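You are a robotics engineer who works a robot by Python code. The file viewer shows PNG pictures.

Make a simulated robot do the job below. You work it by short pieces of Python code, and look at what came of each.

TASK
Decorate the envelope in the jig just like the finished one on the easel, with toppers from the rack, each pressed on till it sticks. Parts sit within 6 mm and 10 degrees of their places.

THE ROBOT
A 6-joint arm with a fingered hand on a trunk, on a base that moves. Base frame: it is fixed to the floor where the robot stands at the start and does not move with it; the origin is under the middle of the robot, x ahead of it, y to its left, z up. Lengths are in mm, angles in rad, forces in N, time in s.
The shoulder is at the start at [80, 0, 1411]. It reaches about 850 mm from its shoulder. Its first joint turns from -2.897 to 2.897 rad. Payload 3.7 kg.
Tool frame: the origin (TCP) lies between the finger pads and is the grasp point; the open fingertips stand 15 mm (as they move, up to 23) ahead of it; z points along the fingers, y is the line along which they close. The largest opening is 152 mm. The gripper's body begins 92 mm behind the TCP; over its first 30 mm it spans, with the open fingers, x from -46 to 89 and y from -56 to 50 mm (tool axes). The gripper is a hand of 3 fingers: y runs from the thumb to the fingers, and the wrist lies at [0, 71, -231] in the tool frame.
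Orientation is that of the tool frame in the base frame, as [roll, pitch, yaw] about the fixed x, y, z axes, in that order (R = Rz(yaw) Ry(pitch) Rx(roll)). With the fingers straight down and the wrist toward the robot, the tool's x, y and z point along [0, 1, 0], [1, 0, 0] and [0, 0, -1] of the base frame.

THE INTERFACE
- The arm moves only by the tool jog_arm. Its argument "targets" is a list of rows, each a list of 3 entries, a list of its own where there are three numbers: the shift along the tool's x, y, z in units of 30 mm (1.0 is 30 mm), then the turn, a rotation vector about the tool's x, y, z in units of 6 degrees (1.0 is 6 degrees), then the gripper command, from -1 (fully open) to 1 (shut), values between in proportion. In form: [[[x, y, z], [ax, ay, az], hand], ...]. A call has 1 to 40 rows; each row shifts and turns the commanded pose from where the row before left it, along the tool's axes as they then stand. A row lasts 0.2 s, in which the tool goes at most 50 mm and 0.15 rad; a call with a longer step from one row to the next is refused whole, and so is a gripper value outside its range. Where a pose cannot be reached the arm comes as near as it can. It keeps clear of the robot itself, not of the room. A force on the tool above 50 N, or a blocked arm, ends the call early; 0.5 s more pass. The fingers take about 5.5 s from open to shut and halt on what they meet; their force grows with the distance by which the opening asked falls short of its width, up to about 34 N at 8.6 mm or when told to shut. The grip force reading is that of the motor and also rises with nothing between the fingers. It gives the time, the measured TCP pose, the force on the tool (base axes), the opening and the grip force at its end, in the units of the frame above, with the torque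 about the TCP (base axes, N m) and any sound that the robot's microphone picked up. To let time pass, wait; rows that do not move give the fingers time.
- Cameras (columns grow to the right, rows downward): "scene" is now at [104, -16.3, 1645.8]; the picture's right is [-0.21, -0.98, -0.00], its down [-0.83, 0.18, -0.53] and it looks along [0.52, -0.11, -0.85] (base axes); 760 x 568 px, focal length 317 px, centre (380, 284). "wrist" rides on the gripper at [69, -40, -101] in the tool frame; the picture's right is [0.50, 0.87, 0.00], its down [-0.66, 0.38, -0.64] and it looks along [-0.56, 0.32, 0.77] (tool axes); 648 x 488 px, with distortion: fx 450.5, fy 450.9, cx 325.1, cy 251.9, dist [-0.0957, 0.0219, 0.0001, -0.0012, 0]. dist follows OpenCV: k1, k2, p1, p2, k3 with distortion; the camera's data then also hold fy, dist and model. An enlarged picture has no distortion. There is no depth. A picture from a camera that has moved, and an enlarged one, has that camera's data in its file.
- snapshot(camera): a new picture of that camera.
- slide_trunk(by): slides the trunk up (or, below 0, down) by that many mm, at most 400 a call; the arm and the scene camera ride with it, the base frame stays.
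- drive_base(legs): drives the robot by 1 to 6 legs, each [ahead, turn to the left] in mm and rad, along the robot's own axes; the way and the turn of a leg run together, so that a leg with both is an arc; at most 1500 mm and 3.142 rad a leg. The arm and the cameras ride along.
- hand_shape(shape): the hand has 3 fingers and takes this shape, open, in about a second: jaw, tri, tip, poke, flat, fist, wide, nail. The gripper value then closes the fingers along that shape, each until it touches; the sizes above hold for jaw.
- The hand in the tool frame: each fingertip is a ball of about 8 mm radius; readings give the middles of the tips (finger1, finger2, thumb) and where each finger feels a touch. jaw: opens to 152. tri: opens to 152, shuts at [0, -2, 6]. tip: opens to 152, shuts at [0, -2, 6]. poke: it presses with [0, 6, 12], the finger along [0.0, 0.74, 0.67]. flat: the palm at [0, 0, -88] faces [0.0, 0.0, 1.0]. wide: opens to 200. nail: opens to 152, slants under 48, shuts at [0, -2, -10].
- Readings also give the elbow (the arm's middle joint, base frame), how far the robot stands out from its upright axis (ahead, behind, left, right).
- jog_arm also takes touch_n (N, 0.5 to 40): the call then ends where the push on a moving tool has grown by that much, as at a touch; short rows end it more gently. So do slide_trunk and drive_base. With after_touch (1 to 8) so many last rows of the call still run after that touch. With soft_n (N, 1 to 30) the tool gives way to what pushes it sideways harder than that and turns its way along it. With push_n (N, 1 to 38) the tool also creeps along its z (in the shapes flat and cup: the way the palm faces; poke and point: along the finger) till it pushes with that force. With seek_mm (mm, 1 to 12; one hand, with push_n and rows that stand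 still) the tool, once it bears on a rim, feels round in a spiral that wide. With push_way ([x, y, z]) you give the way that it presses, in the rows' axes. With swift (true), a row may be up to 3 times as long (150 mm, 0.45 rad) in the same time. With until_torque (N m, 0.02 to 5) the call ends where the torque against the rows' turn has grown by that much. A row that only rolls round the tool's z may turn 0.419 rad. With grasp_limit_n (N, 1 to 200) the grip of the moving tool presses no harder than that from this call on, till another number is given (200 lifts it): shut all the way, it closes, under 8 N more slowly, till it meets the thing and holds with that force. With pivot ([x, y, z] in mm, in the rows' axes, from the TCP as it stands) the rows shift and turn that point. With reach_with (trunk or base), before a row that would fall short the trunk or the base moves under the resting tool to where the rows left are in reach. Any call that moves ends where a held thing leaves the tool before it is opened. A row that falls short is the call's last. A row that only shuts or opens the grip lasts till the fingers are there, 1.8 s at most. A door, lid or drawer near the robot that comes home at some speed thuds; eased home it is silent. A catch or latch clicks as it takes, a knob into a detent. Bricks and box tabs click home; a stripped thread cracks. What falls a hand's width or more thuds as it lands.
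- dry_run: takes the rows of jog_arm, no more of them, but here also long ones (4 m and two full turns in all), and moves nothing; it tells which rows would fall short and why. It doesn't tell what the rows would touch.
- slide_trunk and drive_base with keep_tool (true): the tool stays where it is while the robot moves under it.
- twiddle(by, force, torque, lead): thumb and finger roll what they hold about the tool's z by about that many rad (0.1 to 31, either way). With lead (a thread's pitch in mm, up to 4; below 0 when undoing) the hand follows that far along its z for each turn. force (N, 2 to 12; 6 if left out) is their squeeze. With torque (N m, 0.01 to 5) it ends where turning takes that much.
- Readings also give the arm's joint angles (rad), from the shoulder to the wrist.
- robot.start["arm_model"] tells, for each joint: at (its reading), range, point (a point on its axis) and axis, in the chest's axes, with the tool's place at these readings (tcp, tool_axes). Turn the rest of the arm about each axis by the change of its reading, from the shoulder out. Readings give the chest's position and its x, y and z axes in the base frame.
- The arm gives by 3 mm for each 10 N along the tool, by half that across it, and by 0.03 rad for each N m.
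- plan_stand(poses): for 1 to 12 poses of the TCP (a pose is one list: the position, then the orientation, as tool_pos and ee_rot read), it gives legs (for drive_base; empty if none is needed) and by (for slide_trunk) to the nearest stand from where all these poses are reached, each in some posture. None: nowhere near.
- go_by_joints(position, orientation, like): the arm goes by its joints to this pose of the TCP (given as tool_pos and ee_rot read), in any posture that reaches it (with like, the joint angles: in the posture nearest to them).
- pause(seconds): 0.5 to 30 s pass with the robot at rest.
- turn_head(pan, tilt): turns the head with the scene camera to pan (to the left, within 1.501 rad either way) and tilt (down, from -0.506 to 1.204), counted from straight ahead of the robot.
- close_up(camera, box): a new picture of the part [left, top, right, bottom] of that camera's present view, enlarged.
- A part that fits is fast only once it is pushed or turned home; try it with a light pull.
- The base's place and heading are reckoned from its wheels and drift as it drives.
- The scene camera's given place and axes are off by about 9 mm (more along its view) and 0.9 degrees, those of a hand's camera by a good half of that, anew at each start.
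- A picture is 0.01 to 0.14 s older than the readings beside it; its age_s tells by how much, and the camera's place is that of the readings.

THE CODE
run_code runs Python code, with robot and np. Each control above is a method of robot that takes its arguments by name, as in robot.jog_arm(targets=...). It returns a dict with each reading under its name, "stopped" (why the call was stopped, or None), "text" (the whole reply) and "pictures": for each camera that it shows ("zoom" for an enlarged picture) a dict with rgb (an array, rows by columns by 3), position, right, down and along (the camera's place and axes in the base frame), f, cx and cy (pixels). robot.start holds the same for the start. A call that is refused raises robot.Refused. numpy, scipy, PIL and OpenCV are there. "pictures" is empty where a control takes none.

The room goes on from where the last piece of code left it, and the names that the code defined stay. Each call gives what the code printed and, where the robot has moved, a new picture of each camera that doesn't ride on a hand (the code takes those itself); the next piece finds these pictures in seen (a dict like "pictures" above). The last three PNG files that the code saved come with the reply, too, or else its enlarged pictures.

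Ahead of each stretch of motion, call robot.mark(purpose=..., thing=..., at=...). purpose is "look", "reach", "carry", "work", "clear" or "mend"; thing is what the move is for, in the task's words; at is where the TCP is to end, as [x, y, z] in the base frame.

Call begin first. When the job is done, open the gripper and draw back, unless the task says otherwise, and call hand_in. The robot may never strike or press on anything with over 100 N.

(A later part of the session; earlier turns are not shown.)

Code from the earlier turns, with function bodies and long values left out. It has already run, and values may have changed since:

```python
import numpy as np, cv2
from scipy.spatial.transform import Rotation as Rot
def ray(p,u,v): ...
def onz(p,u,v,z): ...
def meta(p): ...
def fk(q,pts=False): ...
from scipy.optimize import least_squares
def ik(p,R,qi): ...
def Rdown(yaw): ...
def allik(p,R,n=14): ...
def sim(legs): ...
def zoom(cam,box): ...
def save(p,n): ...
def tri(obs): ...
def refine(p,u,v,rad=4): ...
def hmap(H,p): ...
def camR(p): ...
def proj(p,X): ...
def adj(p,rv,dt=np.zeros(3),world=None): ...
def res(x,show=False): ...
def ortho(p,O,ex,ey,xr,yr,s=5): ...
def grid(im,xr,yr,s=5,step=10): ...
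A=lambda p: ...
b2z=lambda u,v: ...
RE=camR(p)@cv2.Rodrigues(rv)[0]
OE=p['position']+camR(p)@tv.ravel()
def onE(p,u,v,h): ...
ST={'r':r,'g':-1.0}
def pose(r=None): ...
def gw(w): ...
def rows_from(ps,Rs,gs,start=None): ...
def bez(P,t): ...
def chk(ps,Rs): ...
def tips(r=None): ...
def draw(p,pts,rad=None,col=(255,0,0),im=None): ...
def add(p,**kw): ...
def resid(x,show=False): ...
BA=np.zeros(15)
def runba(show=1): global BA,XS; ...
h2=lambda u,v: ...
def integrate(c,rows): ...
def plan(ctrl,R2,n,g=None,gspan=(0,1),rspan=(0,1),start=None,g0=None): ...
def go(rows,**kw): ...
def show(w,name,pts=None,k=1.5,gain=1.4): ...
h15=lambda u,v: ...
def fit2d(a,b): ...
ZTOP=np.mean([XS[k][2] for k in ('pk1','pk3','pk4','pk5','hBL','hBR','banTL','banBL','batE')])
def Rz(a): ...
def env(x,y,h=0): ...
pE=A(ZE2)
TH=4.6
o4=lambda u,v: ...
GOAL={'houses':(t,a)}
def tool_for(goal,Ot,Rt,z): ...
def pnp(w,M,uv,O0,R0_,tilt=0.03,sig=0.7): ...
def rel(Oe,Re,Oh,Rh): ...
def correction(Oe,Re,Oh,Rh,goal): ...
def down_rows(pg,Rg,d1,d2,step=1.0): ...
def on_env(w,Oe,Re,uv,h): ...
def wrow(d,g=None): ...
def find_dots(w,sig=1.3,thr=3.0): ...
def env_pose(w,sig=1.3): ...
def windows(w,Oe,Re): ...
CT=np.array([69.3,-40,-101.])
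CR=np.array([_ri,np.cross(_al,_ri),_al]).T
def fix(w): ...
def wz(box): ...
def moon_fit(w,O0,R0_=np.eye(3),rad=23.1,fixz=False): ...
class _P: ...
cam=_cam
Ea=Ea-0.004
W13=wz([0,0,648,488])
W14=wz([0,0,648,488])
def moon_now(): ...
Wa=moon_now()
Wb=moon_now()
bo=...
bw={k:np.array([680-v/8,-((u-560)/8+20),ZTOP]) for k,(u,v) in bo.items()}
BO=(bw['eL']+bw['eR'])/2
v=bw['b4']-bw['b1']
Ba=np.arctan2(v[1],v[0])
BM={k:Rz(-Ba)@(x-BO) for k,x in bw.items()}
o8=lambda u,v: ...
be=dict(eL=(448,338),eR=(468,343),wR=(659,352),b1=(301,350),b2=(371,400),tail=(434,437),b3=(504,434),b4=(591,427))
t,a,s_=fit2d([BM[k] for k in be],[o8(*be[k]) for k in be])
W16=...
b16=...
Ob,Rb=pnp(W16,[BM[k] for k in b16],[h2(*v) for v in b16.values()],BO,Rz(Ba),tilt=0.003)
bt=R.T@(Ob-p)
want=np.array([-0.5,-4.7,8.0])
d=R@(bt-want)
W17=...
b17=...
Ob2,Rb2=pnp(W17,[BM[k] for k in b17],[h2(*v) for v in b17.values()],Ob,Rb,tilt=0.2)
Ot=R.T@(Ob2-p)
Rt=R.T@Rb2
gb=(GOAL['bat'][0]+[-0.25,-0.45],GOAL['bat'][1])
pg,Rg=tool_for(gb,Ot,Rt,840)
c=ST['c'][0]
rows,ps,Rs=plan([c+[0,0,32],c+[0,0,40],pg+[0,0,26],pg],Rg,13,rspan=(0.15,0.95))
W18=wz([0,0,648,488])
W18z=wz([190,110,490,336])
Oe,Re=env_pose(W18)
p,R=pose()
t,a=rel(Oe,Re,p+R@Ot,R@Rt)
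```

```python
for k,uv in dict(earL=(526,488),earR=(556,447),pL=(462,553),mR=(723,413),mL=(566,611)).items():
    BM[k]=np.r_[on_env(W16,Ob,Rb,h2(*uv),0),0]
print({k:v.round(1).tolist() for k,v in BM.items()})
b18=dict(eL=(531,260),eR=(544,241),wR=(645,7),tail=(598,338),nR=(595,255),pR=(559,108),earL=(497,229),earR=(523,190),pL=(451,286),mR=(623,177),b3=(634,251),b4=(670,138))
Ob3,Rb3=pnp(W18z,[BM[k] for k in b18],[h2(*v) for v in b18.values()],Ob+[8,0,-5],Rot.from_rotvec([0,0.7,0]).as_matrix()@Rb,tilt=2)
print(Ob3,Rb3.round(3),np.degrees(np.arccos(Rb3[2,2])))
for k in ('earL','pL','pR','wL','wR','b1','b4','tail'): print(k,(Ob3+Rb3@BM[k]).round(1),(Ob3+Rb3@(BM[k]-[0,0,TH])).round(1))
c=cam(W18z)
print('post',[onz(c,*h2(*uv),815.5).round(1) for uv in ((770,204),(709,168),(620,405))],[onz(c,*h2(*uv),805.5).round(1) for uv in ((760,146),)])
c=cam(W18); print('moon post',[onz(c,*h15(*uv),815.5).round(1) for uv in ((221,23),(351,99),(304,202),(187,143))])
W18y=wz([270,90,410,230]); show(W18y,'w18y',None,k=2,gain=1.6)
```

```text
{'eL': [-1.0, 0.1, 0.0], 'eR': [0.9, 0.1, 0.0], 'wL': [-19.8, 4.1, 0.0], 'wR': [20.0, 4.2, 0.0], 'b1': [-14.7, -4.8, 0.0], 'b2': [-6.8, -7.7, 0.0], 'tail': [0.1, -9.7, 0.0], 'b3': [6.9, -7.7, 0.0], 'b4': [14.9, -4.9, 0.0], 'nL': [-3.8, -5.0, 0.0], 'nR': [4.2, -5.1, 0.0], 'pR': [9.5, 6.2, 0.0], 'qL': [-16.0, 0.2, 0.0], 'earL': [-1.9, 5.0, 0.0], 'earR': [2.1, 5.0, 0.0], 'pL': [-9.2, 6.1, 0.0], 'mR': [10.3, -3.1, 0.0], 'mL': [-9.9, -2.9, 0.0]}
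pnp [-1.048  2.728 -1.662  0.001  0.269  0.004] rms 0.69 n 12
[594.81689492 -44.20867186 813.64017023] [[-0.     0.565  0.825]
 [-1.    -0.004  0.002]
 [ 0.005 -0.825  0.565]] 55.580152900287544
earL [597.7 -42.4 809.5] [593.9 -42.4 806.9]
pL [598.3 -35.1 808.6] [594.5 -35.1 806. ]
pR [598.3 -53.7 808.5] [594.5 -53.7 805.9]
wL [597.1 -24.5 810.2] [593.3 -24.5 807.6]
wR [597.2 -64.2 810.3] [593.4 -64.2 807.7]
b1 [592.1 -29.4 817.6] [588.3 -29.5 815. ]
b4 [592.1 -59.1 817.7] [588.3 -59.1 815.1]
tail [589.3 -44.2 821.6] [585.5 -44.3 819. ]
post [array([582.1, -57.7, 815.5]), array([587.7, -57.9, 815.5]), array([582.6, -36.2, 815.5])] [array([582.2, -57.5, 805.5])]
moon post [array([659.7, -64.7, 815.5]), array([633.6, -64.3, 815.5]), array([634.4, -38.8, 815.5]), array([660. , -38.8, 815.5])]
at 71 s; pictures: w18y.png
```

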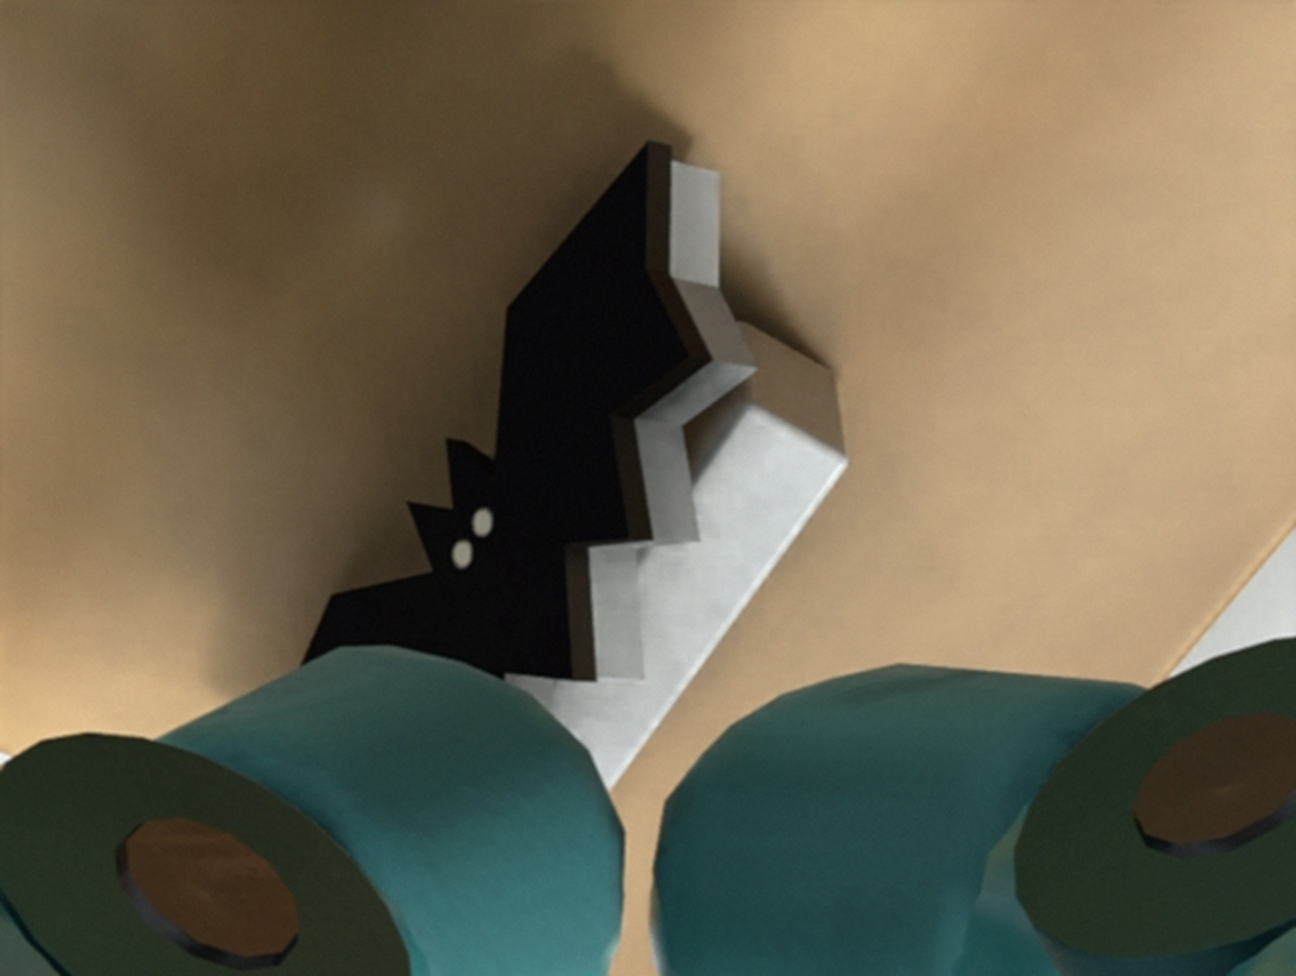

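```python
BA_old=BA.copy(); BA[14]-=2.9
def camt(w):
    q=dict(w); q.update(position=CT,right=CR[:,0],down=CR[:,1],along=CR[:,2]); return cam(q)
sil={2:[(185,297),(235,266),(288,237),(317,232),(362,239),(416,259),(455,292),(479,344),(481,400),(470,440),(432,485),(380,523),(320,561)],
     0:[(1120,256),(1040,249),(975,243),(915,252),(860,282),(820,326),(808,400),(818,450),(853,495),(905,528),(1000,547),(1090,557)],
     1:[(515,900),(514,800),(521,716),(545,682),(585,659),(635,650),(685,658),(724,681),(747,716),(756,800),(755,900)]}
c=camt(W16); ft=np.array(W16['st']['fingertips'])
for k,pts_ in sil.items():
    rad=np.r_[ft[k][:2]/np.linalg.norm(ft[k][:2]),0]; rs=[ray(c,*h2(*uv)) for uv in pts_]
    def f(x):
        C=ft[k]+x[:3]; ax=rad*np.sin(x[3])+np.array([0,0,-np.cos(x[3])]); S=C+np.linspace(0,30,121)[:,None]*ax
        return np.r_[[np.linalg.norm(np.cross(S-o,d),axis=1).min()-x[4] for o,d in rs],x[:3]*0.03]
    s=least_squares(f,[0,0,0,0.2,9.]); print(k,ft[k],s.x.round(2),np.abs(s.fun).max().round(2))
Ob3,Rb3=pnp(W18z,[BM[k] for k in b18],[h2(*v) for v in b18.values()],Ob3,Rb3,tilt=2); print(Ob3)
Rp=Rdown(np.radians(-150)); pg=np.array([578.0,Ob3[1],829.0]); c0=ST['c'][0]
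rows,ps,Rs=plan([c0+[-3,0,2],pg+[0,0,24],pg+[0,0,22],pg],Rp,16,g=gw(52),gspan=(0,0.6),rspan=(0,0.8))
print(robot.dry_run(targets=rows)['text']); chk(ps[::3],Rs[::3])
chk([np.array([640,58,850.]),np.array([640,58,832.])],[Rdown(np.radians(-165))]*2)
```

```text
2 [ -0.2 -22.    6. ] [ 1.71 -3.15 -3.7   0.47  8.92] 0.37
0 [19.  11.1  6.4] [ 42.73 -49.71 -93.61   0.05   0.93] 2.81
1 [-19.1  10.2   6.1] [ 1.22 -1.07 -4.39  0.63  9.06] 0.42
pnp [ 0.906 -1.622  2.227  0.     0.    -0.   ] rms 0.69 n 12
[595.72309931 -45.8303612  815.86720399]
would fall short: row 9, 10, 11, 12 (row 9: joint 5 at its end (1 is at the shoulder); short by 1.0 mm and 0.087 rad; the last pose is in reach with the trunk moved by 100.0 mm; with reach_with the robot looks for a place from which the rows are in reach)
fingertips at the last pose, as now bent (base frame): [[569.0, -45.0, 823.0], [583.0, -37.0, 823.0], [584.0, -55.0, 823.0]]
[584. -45. 848.] [-0.82  0.04  0.    2.21 -0.52 -1.73 -2.5 ] 0.0 elbow [ 359. -205.  942.]
[582. -45. 850.] [-0.86  0.07  0.    2.18 -0.64 -1.83 -2.34] 0.0 elbow [ 365. -196.  943.]
[580. -45. 850.] [-0.88  0.12  0.    2.12 -0.77 -1.99 -2.13] 0.0 elbow [ 374. -183.  947.]
[578. -46. 847.] [-0.87  0.1   0.    2.07 -0.8  -2.01 -1.87] 27.5 elbow [ 370. -190.  945.]
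[578. -46. 838.] [-0.84  0.08  0.    2.03 -0.78 -2.01 -1.71] 42.2 elbow [ 366. -196.  944.]
[578. -46. 829.] [-0.85  0.08  0.    2.   -0.77 -2.01 -1.69] 37.7 elbow [ 367. -195.  944.]
[640.  58. 850.] [-0.88  0.54  0.    1.32 -0.7  -2.01 -1.34] 59.2 elbow [ 458.  -84. 1007.]
[640.  58. 832.] [-0.88  0.56  0.    1.23 -0.68 -2.01 -1.29] 48.4 elbow [ 461.  -80. 1011.]
at 71 s; pictures: scene
```

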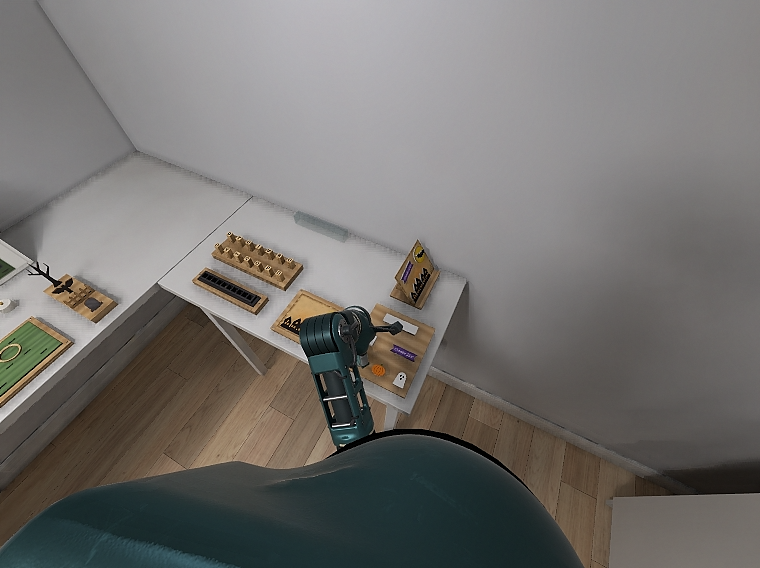

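```python
Rp=Rot.from_rotvec([0,-np.radians(16),0]).as_matrix()@Rdown(np.radians(-90.1))
Mw=Ob3+Rb3@np.array([0,-4.2,-2.3]); pg=Mw-Rp@np.array([0,13.5,6.3]); print(Mw,pg)
robot.mark(purpose='mend',thing='bat topper',at=pg.tolist())
c0=ST['c'][0]; p1=pg+[0,0,4]
rows,ps,Rs=plan([c0+[10,0,3],p1+[0,0,24],p1+[0,0,20],p1],Rp,14,g=gw(50),gspan=(0,0.55),rspan=(0,0.7))
d=robot.dry_run(targets=rows)['text']; print(d)
if 'fall short: row' not in d:
    r=go(rows,touch_n=4)
    W19=wz([190,130,530,386]); show(W19,'w19',np.array([Ob3+Rb3@v for v in BM.values()]),k=2,gain=1.6)
```

```text
[591.45172426 -45.81863293 818.03174035] [602.69222205 -45.84219486 827.80878767]
every row is in reach
fingertips at the last pose, as now bent (base frame): [[600.0, -54.0, 825.0], [600.0, -37.0, 825.0], [616.0, -45.0, 829.0]]
t: 74.2
tool_pos: [601.3, -44.5, 832.6]
ee_rot: [-2.861, 0.003, -1.578]
wrist_force: [0.5, -0.2, -1.0]
wrist_torque: [0.01, -0.03, -0.01]
grip_width: 49.3
finger_force: 0.1
fingertips: [[29.1, 17.1, 6.4], [-29.8, 16.9, 6.0], [-0.4, -33.4, 6.2]]
joint angles: [-0.942, -0.103, 0.0, 2.178, -0.745, -1.41, -2.34]
chest position: [245.3, -240.9, 1281.2]
measured - commanded [-1.4  1.3  0.8] [ 0.003 -0.001 -0.006] stopped: None
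at 74 s; pictures: scene, w19.png
```

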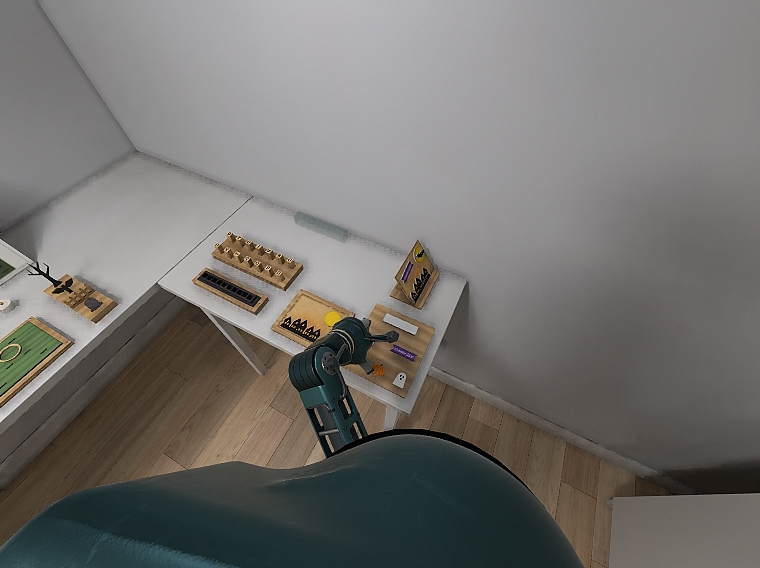

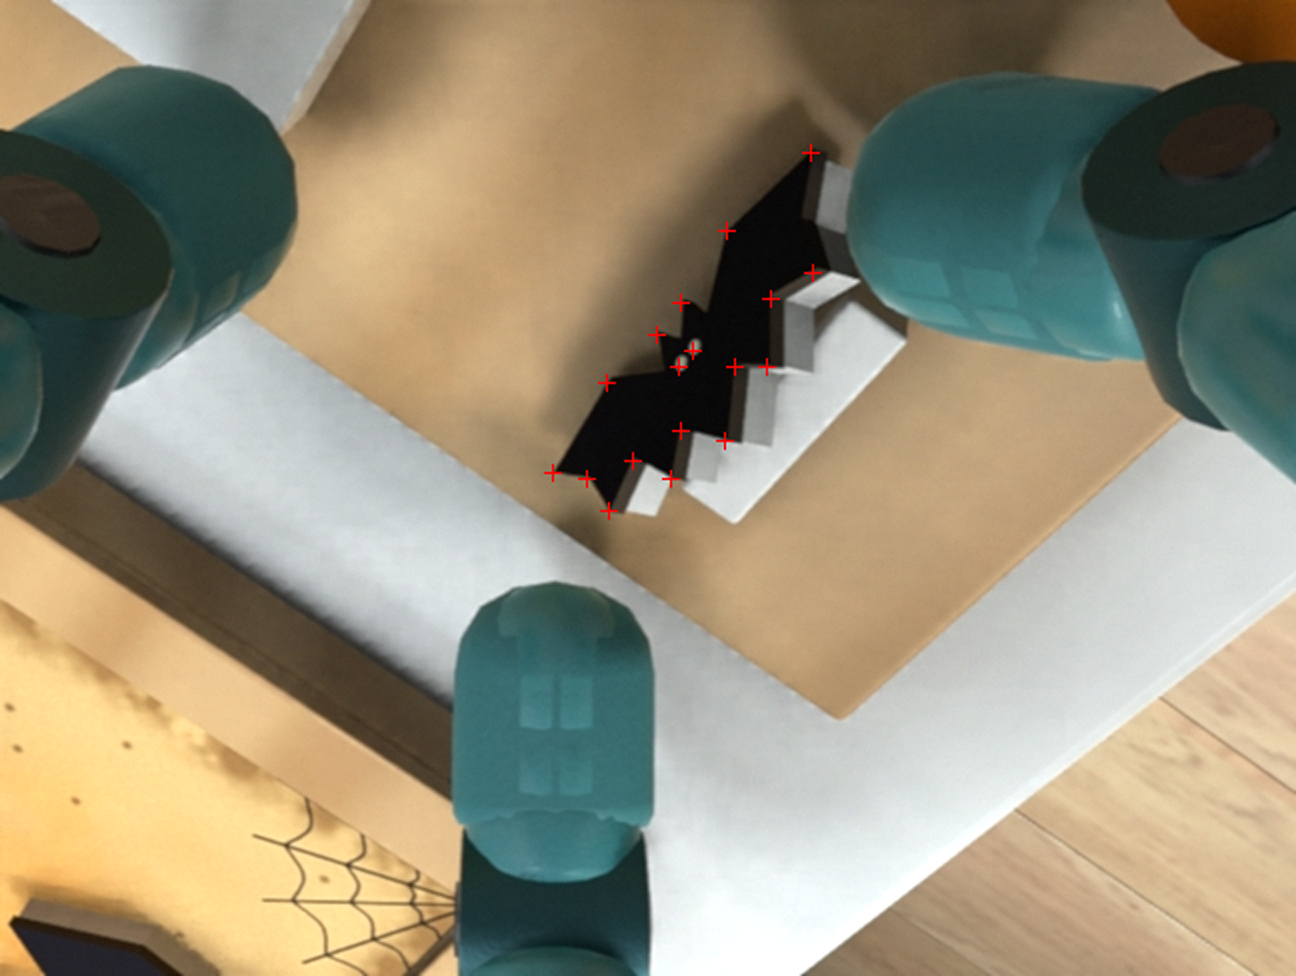

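```python
b19=dict(eL=(682,362),eR=(694,345),wR=(812,149),wL=(556,471),b1=(611,511),b2=(673,478),tail=(726,440),pR=(727,230),pL=(609,379),earL=(658,332),earR=(682,301),b3=(768,366),b4=(814,269),qL=(588,477))
Ob4,Rb4=pnp(W19,[BM[k] for k in b19],[h2(*v) for v in b19.values()],Ob3,Rb3,tilt=0.02)
def fit_tip(w,k,pts_,hh=h2):
    c=camt(w); ft=np.array(w['st']['fingertips']); rad=np.r_[ft[k][:2]/np.linalg.norm(ft[k][:2]),0]; rs=[ray(c,*hh(*uv)) for uv in pts_]
    def f(x):
        C=ft[k]+x[:3]; ax=rad*np.sin(x[3])+np.array([0,0,-np.cos(x[3])]); S=C+np.linspace(0,30,121)[:,None]*ax
        return np.r_[[np.linalg.norm(np.cross(S-o,d),axis=1).min()-x[4] for o,d in rs],x[2]*2]
    s=least_squares(f,[0,0,0,0.5,9.]); print(k,ft[k],s.x.round(2),np.abs(s.fun).max().round(2)); return ft[k]+s.x[:3]
sil={0:[(1140,87),(1070,79),(1015,71),(960,78),(905,100),(862,140),(848,195),(850,245),(878,292),(925,321),(1000,342),(1100,358)],
     1:[(452,800),(453,730),(459,648),(480,611),(515,589),(555,580),(600,590),(632,613),(650,650),(656,720),(655,800)],
     2:[(30,122),(75,94),(120,70),(150,65),(195,72),(240,95),(275,130),(295,175),(297,220),(280,262),(240,308),(190,345),(135,380)]}
p,R=pose()
for k in sil:
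    T=fit_tip(W19,k,sil[k]); print('  in bat frame',(Rb4.T@(p+R@T-Ob4)).round(1),'world',(p+R@T).round(1),' reported',(Rb4.T@(tips()[k]-Ob4)).round(1))
print('foot',Ob4+Rb4@(BM['pL']-[0,0,TH]))
```

```text
pnp [ 0.007 -0.347  0.168 -0.005  0.     0.005] rms 0.56 n 14
0 [29.1 17.1  6.4] [-0.22 -1.09 -0.    0.75  9.31] 0.35
  in bat frame [27.1 -9.4 -3.7] world [587.5 -73.2 821.9]  reported [27.3 -9.7 -4.8]
1 [-29.8  16.9   6. ] [-1.   -0.08 -0.    0.71  9.42] 0.14
  in bat frame [-32.6 -10.2  -3.4] world [587.  -13.6 822.3]  reported [-31.6 -10.3  -3.5]
2 [ -0.4 -33.4   6.2] [-1.19 -1.69 -0.    0.4   9.39] 0.38
  in bat frame [-2.6  6.4 45.3] world [636.7 -43.2 836.4]  reported [-1.5  5.9 43.7]
foot [595.32538231 -37.09190381 808.33916796]
at 74 s; pictures: none, as the robot has not moved
```

```python
r=go([wrow([0.3,-1.0,-1.4],gw(46)),wrow([0.3,-1.0,-1.5],gw(42)),wrow([0.2,-0.5,-1.5],gw(42)),wrow([0,0,0],gw(42))],grasp_limit_n=3)
W20=wz([190,130,530,386]); show(W20,'w20',np.array([Ob4+Rb4@v for v in BM.values()]),k=2,gain=1.6)
```

```text
t: 75.4
tool_pos: [604.2, -47.4, 826.8]
ee_rot: [-2.861, 0.005, -1.577]
wrist_force: [-0.1, 0.6, 1.4]
wrist_torque: [-0.01, -0.01, 0.0]
grip_width: 43.3
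finger_force: 0.0
fingertips: [[25.4, 14.4, 7.0], [-25.6, 13.4, 6.1], [0.3, -30.0, 6.0]]
touch: [[21.0, 18.5, 14.9], -, -]
joint angles: [-0.929, -0.112, 0.0, 2.169, -0.738, -1.389, -2.337]
chest position: [245.4, -240.9, 1281.2]
measured - commanded [ 0.7  0.9 -0.6] [ 0.005 -0.001 -0.005] stopped: None
at 75 s; pictures: scene, w20.png
```

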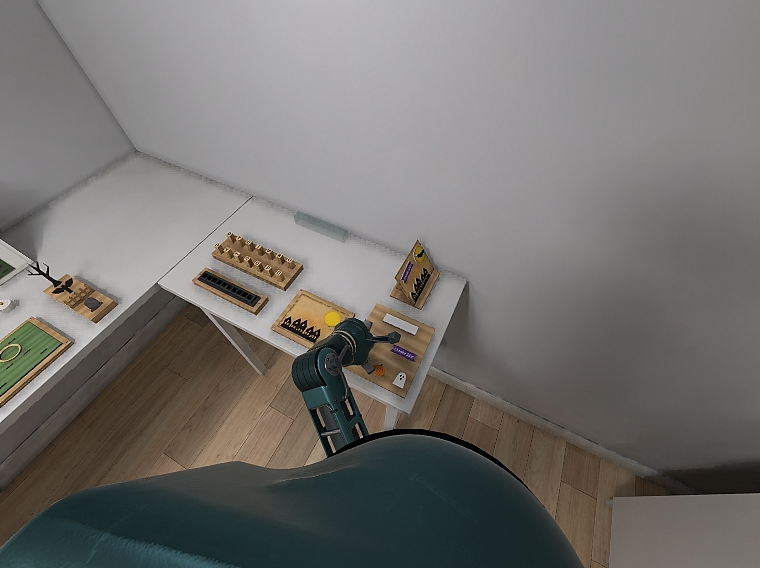

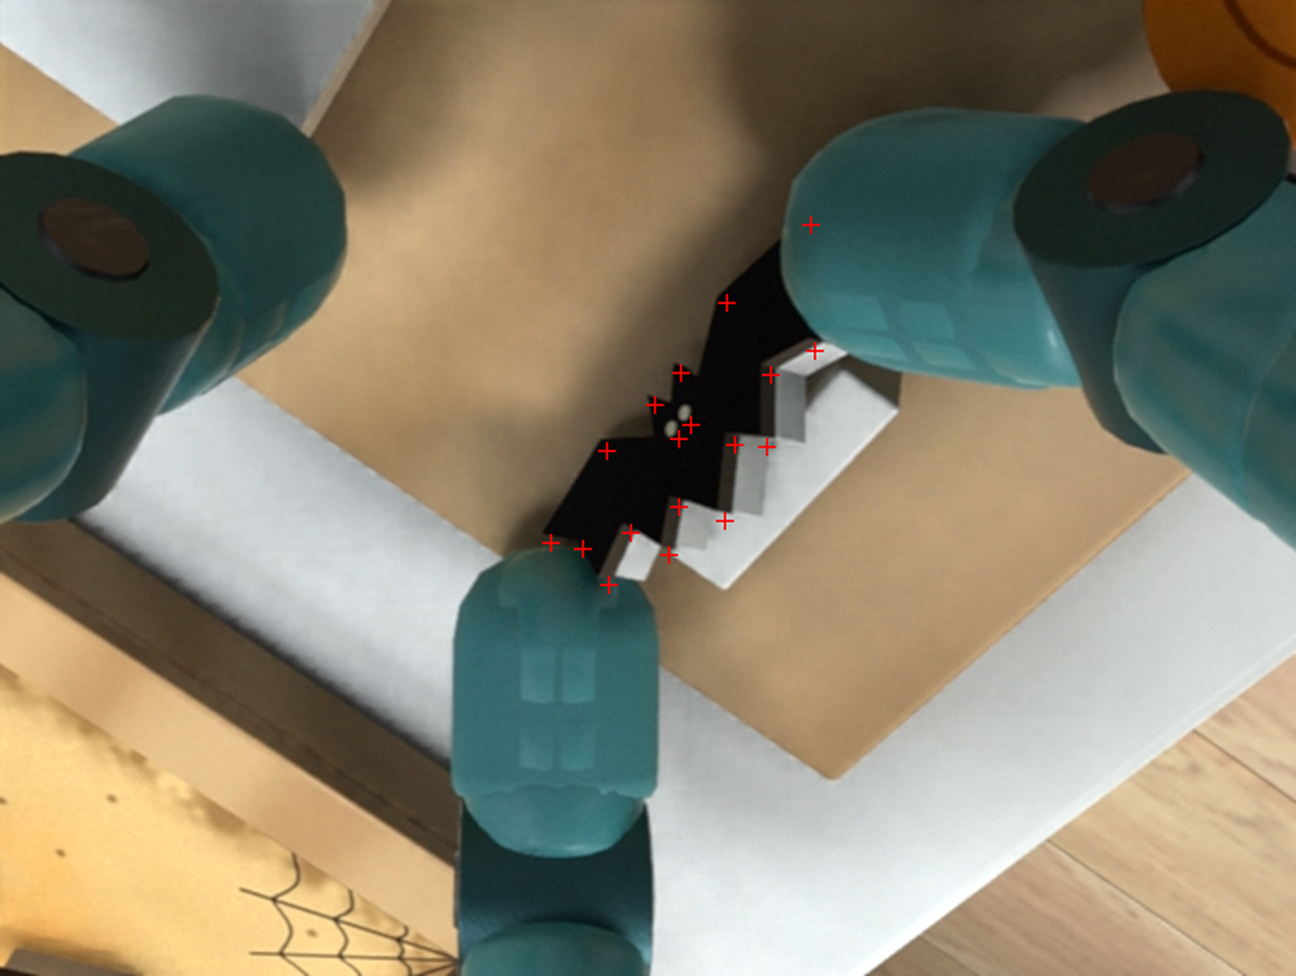

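```python
b20=dict(eL=(671,428),eR=(685,412),wL=(543,532),b1=(601,576),b2=(663,544),tail=(718,510),pR=(718,296),pL=(598,440),earL=(648,396),earR=(674,363),b3=(760,436),b4=(809,340),mR=(762,365),mL=(623,524))
Ob5,Rb5=pnp(W20,[BM[k] for k in b20],[h2(*v) for v in b20.values()],Ob4,Rb4,tilt=0.02)
sil={0:[(1080,119),(1010,111),(945,107),(885,114),(830,143),(793,184),(781,240),(784,282),(810,326),(860,356),(940,376),(1040,388)],
     1:[(452,780),(453,690),(460,607),(482,571),(515,550),(555,541),(633,575),(653,612),(659,690),(658,770)]}
p,R=pose(); TB=[]
for k in sil:
    T=fit_tip(W20,k,sil[k]); TB.append(Rb5.T@(p+R@T-Ob5)); print('  in bat frame',TB[-1].round(1),' reported',(Rb5.T@(tips()[k]-Ob5)).round(1))
print('foot',Ob5+Rb5@(BM['pL']-[0,0,TH]),'touch',p+R@np.array([21,18.5,14.9]))
```

```text
pnp [ 0.71   0.39  -1.332  0.008 -0.009 -0.008] rms 0.54 n 14
0 [25.4 14.4  7. ] [-1.73 -0.24 -0.    0.8   9.52] 0.31
  in bat frame [25.2 -3.3 -2.5]  reported [26.9 -3.4 -2.7]
1 [-25.6  13.4   6.1] [-0.68  0.77 -0.    0.38  9.21] 0.27
  in bat frame [-24.8  -4.4  -1.9]  reported [-24.1  -4.1  -1.2]
foot [596.17525757 -36.63651264 807.07860704] touch [590.42028358 -68.21745219 807.2548446 ]
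at 75 s; pictures: none, as the robot has not moved
```

```python
r=go([wrow([-0.9,0,0.3],gw(42)),wrow([-0.3,0,0.1],gw(36)),wrow([0,0,0],gw(36)),wrow([0,0,0],gw(36))],grasp_limit_n=3)
W21=wz([190,130,530,386]); show(W21,'w21',None,k=2,gain=1.6)
```

```text
t: 76.6
tool_pos: [602.5, -45.6, 827.3]
ee_rot: [-2.861, 0.005, -1.577]
wrist_force: [-0.2, 0.3, -0.6]
mean force: [0.29, -0.1, -0.15]
wrist_torque: [0.04, 0.0, -0.01]
grip_width: 38.5
finger_force: 3.1
fingertips: [[22.2, 13.1, 5.3], [-23.0, 13.3, 4.7], [-0.1, -24.5, 5.2]]
touch: [[14.3, 12.3, 6.5], [-16.1, 13.3, 6.9], -]
joint angles: [-0.934, -0.113, 0.0, 2.171, -0.742, -1.393, -2.332]
chest position: [245.3, -240.9, 1281.2]
measured - commanded [ 0.2  2.7 -0.5] [ 0.005 -0.001 -0.005] stopped: None
at 77 s; pictures: scene, w21.png
```

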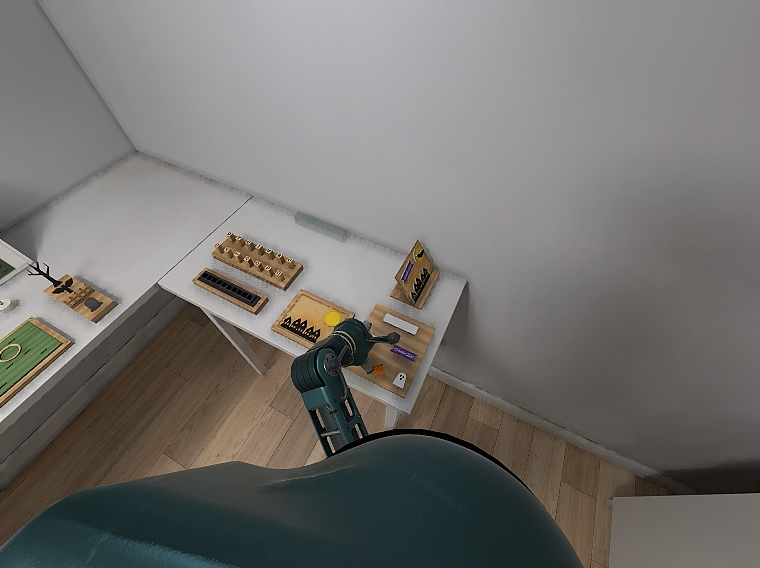

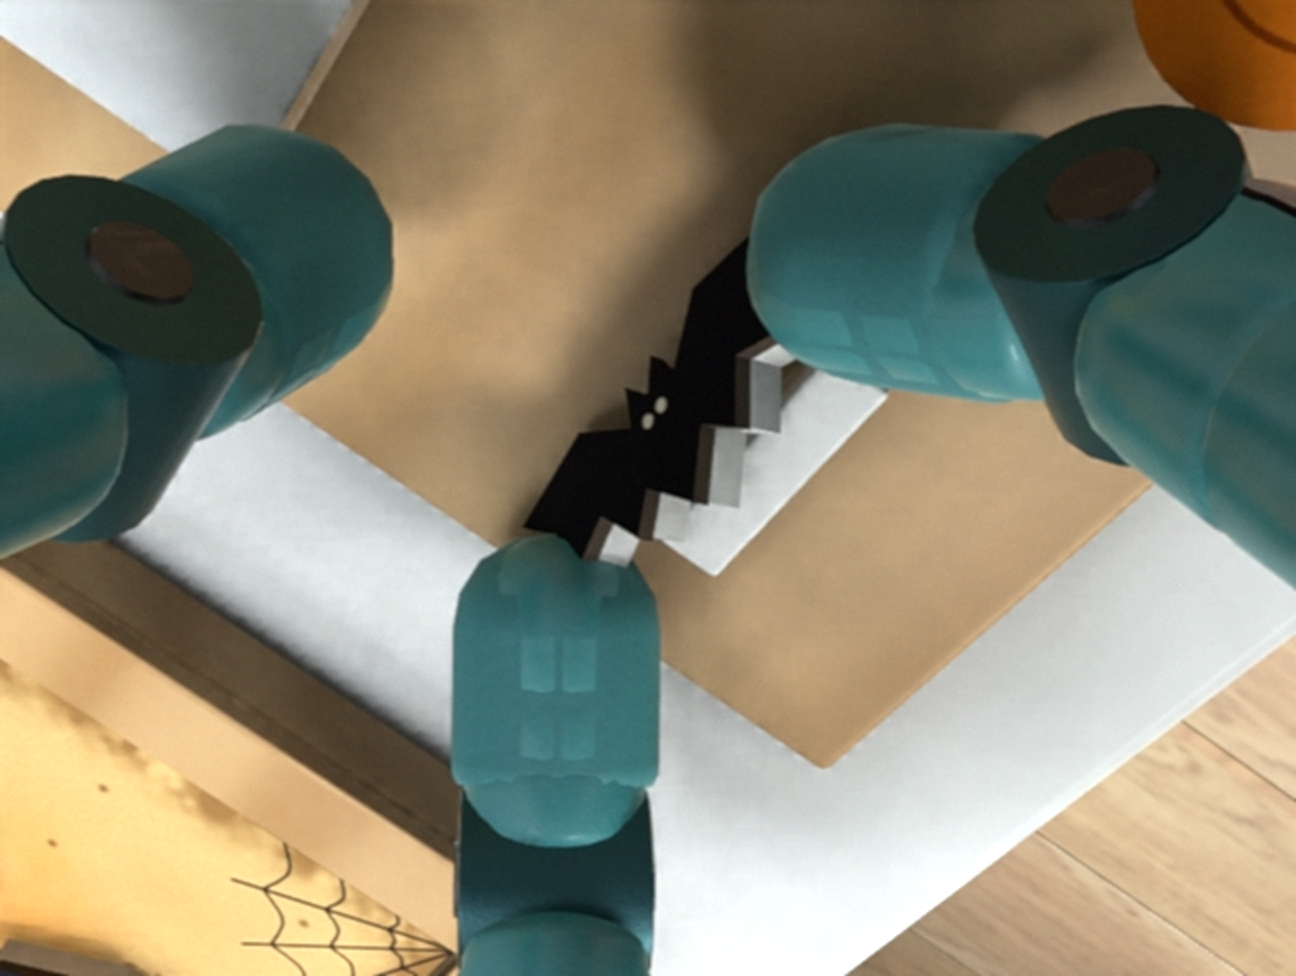

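```python
r=go([wrow([0.7,0,1.2]),wrow([1.5,0,2]),wrow([2,0.3,2.5]),wrow([2,0.5,2.3])])
W22=wz([190,130,530,386]); show(W22,'w22',None,k=2,gain=1.6)
```

```text
t: 77.7
tool_pos: [609.0, -46.2, 836.0]
ee_rot: [-2.861, 0.005, -1.577]
wrist_force: [-0.7, 0.6, 0.2]
wrist_torque: [0.01, -0.01, -0.02]
grip_width: 38.5
finger_force: 2.7
fingertips: [[22.2, 13.1, 5.3], [-23.0, 13.3, 4.7], [-0.1, -24.5, 5.2]]
touch: [[14.5, 13.0, 7.3], [-15.9, 13.1, 6.4], -]
joint angles: [-0.915, -0.091, 0.0, 2.182, -0.728, -1.405, -2.367]
chest position: [245.4, -240.9, 1281.2]
measured - commanded [0.5 1.3 0.2] [ 0.005 -0.001 -0.005] stopped: None
at 78 s; pictures: scene, w22.png
```

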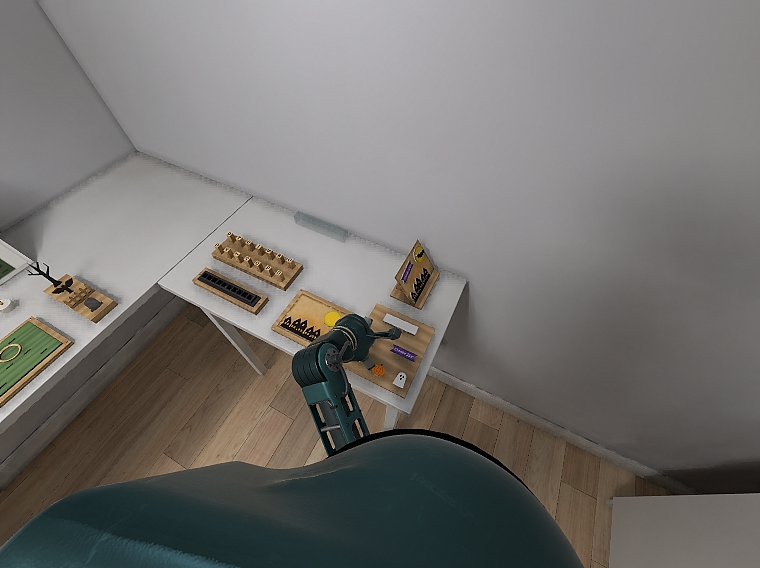

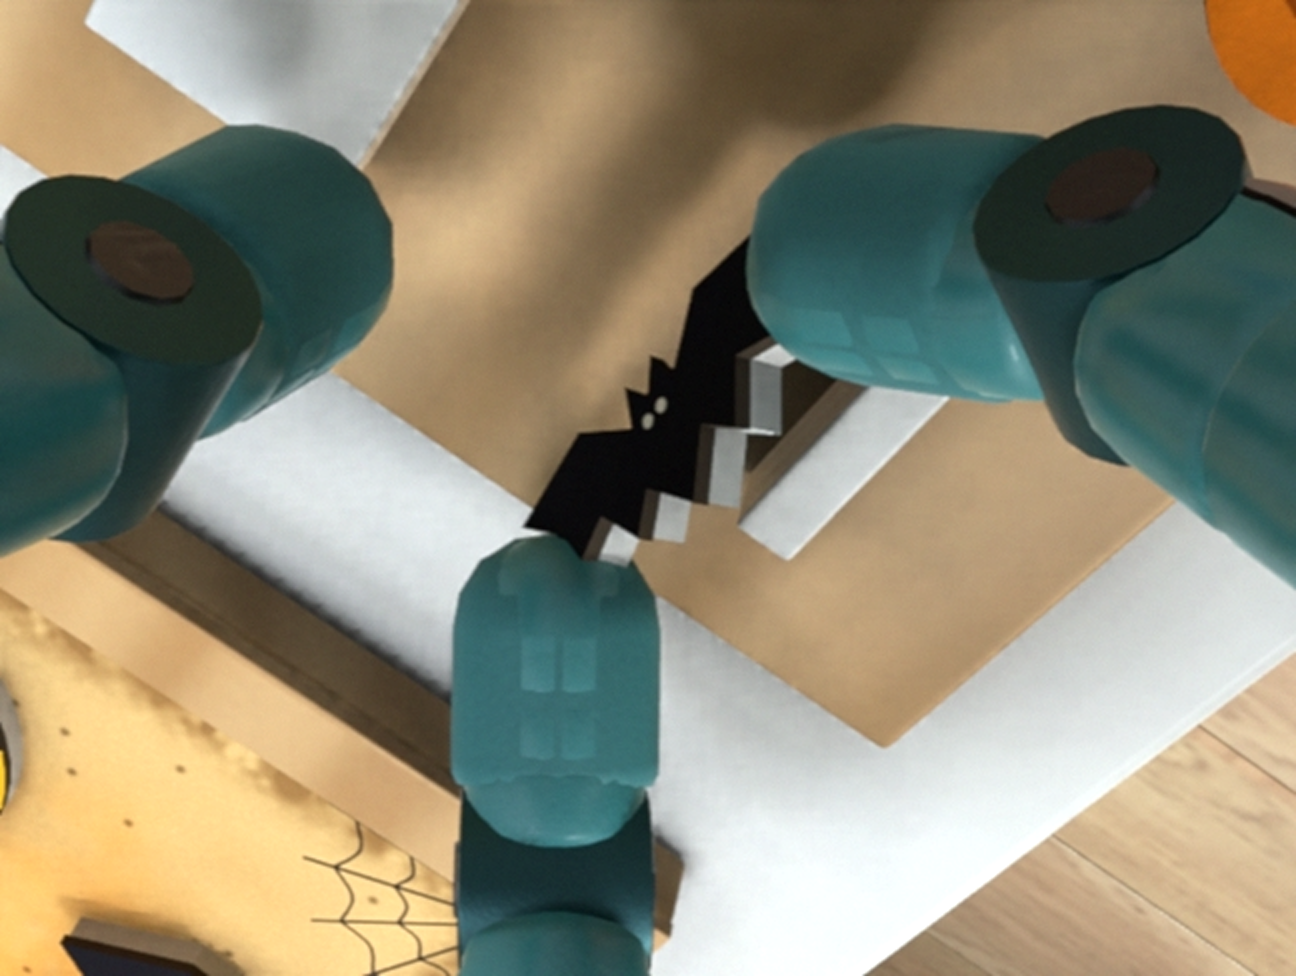

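```python
b22=dict(eL=(648,421),eR=(661,405),wL=(523,526),b2=(640,537),tail=(693,503),pR=(692,289),pL=(578,434),earL=(625,388),earR=(650,356),b3=(734,428),mR=(736,355),mL=(599,516),nL=(646,490),nR=(700,424))
Ob6,Rb6=pnp(W22,[BM[k] for k in b22],[h2(*v) for v in b22.values()],Ob5+[6,0,8],Rb5,tilt=0.3)
p,R=pose(); Ot=R.T@(Ob6-p); Rt=R.T@Rb6; print(Rb6.round(3),np.degrees(np.arccos(Rb6[2,2])))
Oe,Re=env_pose(W14); print(Oe)
for w in (W13,W14,Wa,Wb): print(env_pose(w)[0])
Et=np.array([630.5,102.2]); ZENV=810.9
inc=np.radians(37); FOOT=np.array([0,6.1,-TH])
Rbg=Rz(Ea+gb[1])@Rot.from_rotvec([-inc,0,0]).as_matrix(); Rg=Rbg@Rt.T
foot_e=gb[0]+(Rz(gb[1])@np.array([0,5.8,0]))[:2]
pg=env(*foot_e,TH+1.5)-Rg@(Ot+Rt@FOOT); print(pg,Rot.from_matrix(Rg).as_euler('xyz'))
ST['c']=(ST['c'][0]+[0.2,1.4,0],Rot.from_rotvec([0.004,-0.001,-0.005]).as_matrix()@ST['c'][1])
c=ST['c'][0]; p1=pg+[0,0,7]
rows,ps,Rs=plan([c+[10,5,22],p1+[0,-10,16],p1],Rg,13,rspan=(0.1,0.95))
d=robot.dry_run(targets=rows)['text']; print(d); chk(ps[::3],Rs[::3])
print([ (p_+R_@(Ot+Rt@FOOT)).round(0).tolist() for p_,R_ in zip(ps,Rs)])
```

```text
pnp [ 0.799  1.967  1.175 -0.006  0.005  0.01 ] rms 0.69 n 14
[[ 0.007  0.568  0.823]
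 [-1.    -0.002  0.01 ]
 [ 0.008 -0.823  0.568]] 55.38315166605122
pnp [ 1.057 -0.46   1.415  0.002 -0.007 -0.002] rms 0.17 n 9
[630.63253969 102.52477175 811.41458199]
pnp [ 0.625 -1.068  0.84   0.003 -0.004 -0.002] rms 0.13 n 8
[630.20029338 101.91648214 810.83958053]
pnp [ 1.057 -0.46   1.415  0.002 -0.007 -0.002] rms 0.17 n 9
[630.63253969 102.52477175 811.41458199]
pnp [ 0.18  -1.364  1.879  0.001 -0.004  0.001] rms 0.12 n 7
[629.7547981  101.62066779 811.87858714]
pnp [ 0.634 -0.293  1.7    0.002 -0.003  0.003] rms 0.12 n 8
[630.20927905 102.69135138 811.69950614]
[661.32526411  53.86190294 837.64153458] [-2.54025739  0.01607704 -1.84367729]
every row is in reach
fingertips at the last pose, as now bent (base frame): [[648.0, 34.0, 833.0], [660.0, 78.0, 833.0], [684.0, 47.0, 855.0]]
[610. -45. 838.] [-0.92 -0.09  0.    2.19 -0.73 -1.41 -2.37] 0.0 elbow [ 329. -237.  938.]
[621. -29. 849.] [-0.97 -0.03  0.    2.14 -0.83 -1.44 -2.31] 0.0 elbow [ 340. -221.  939.]
[642.   9. 855.] [-1.06  0.09  0.    1.95 -1.03 -1.47 -2.15] 0.0 elbow [ 358. -184.  945.]
[658.  43. 851.] [-1.13  0.2   0.    1.71 -1.2  -1.49 -1.96] 0.0 elbow [ 370. -149.  954.]
[661.  54. 845.] [-1.16  0.24  0.    1.6  -1.27 -1.5  -1.86] 0.0 elbow [ 372. -136.  958.]
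[[604.0, -43.0, 818.0], [606.0, -40.0, 822.0], [611.0, -35.0, 825.0], [617.0, -27.0, 829.0], [624.0, -16.0, 832.0], [632.0, -2.0, 833.0], [640.0, 12.0, 834.0], [647.0, 25.0, 834.0], [654.0, 37.0, 833.0], [658.0, 46.0, 830.0], [661.0, 51.0, 828.0], [662.0, 55.0, 826.0], [662.0, 56.0, 824.0]]
at 78 s; pictures: scene
```

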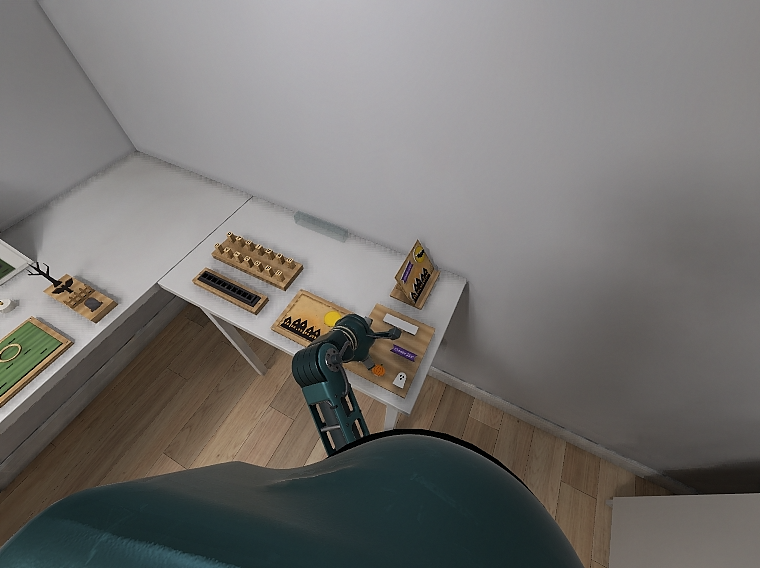

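```python
robot.mark(purpose='carry',thing='bat topper',at=pg.tolist())
r=go(rows)
W23=wz([0,0,648,488]); W23z=wz([190,130,530,386]); p,R=pose()
show(W23,'w23',None,k=1.5,gain=1.2); show(W23z,'w23z',np.array([p+R@(Ot+Rt@v) for v in BM.values()]),k=2,gain=1.5)
Oe,Re=env_pose(W23); t,a=rel(Oe,Re,p+R@(Ot+Rt@FOOT),R@Rt); print(t,np.degrees(a),foot_e,np.degrees(gb[1]),(tips()-Oe)@Re)
```

```text
t: 80.7
tool_pos: [661.7, 53.8, 844.3]
ee_rot: [-2.539, 0.017, -1.839]
wrist_force: [-0.2, 0.6, -0.5]
wrist_torque: [-0.03, 0.01, -0.04]
grip_width: 38.5
finger_force: 2.7
fingertips: [[22.2, 13.1, 5.3], [-23.0, 13.3, 4.7], [-0.1, -24.5, 5.2]]
touch: [[14.9, 12.5, 6.8], [-16.2, 12.8, 7.5], -]
joint angles: [-1.155, 0.243, 0.0, 1.602, -1.267, -1.497, -1.862]
chest position: [245.3, -240.9, 1281.2]
measured - commanded [ 0.4 -0.1 -0.3] [ 0.001 -0.001  0.005] stopped: None
pnp [ 1.427 -0.189 -0.986 -0.    -0.001  0.005] rms 0.24 n 10
[45.85566658 30.98272193 13.08514774] -14.81375018655293 [45.62989998 32.08433493] -14.793853716551899 [[67.34245106 16.55830367 21.56990677]
 [23.62175232 27.9872456  22.71872712]
 [54.3463012  52.19980191 43.29187013]]
at 81 s; pictures: scene, w23.png, w23z.png
```

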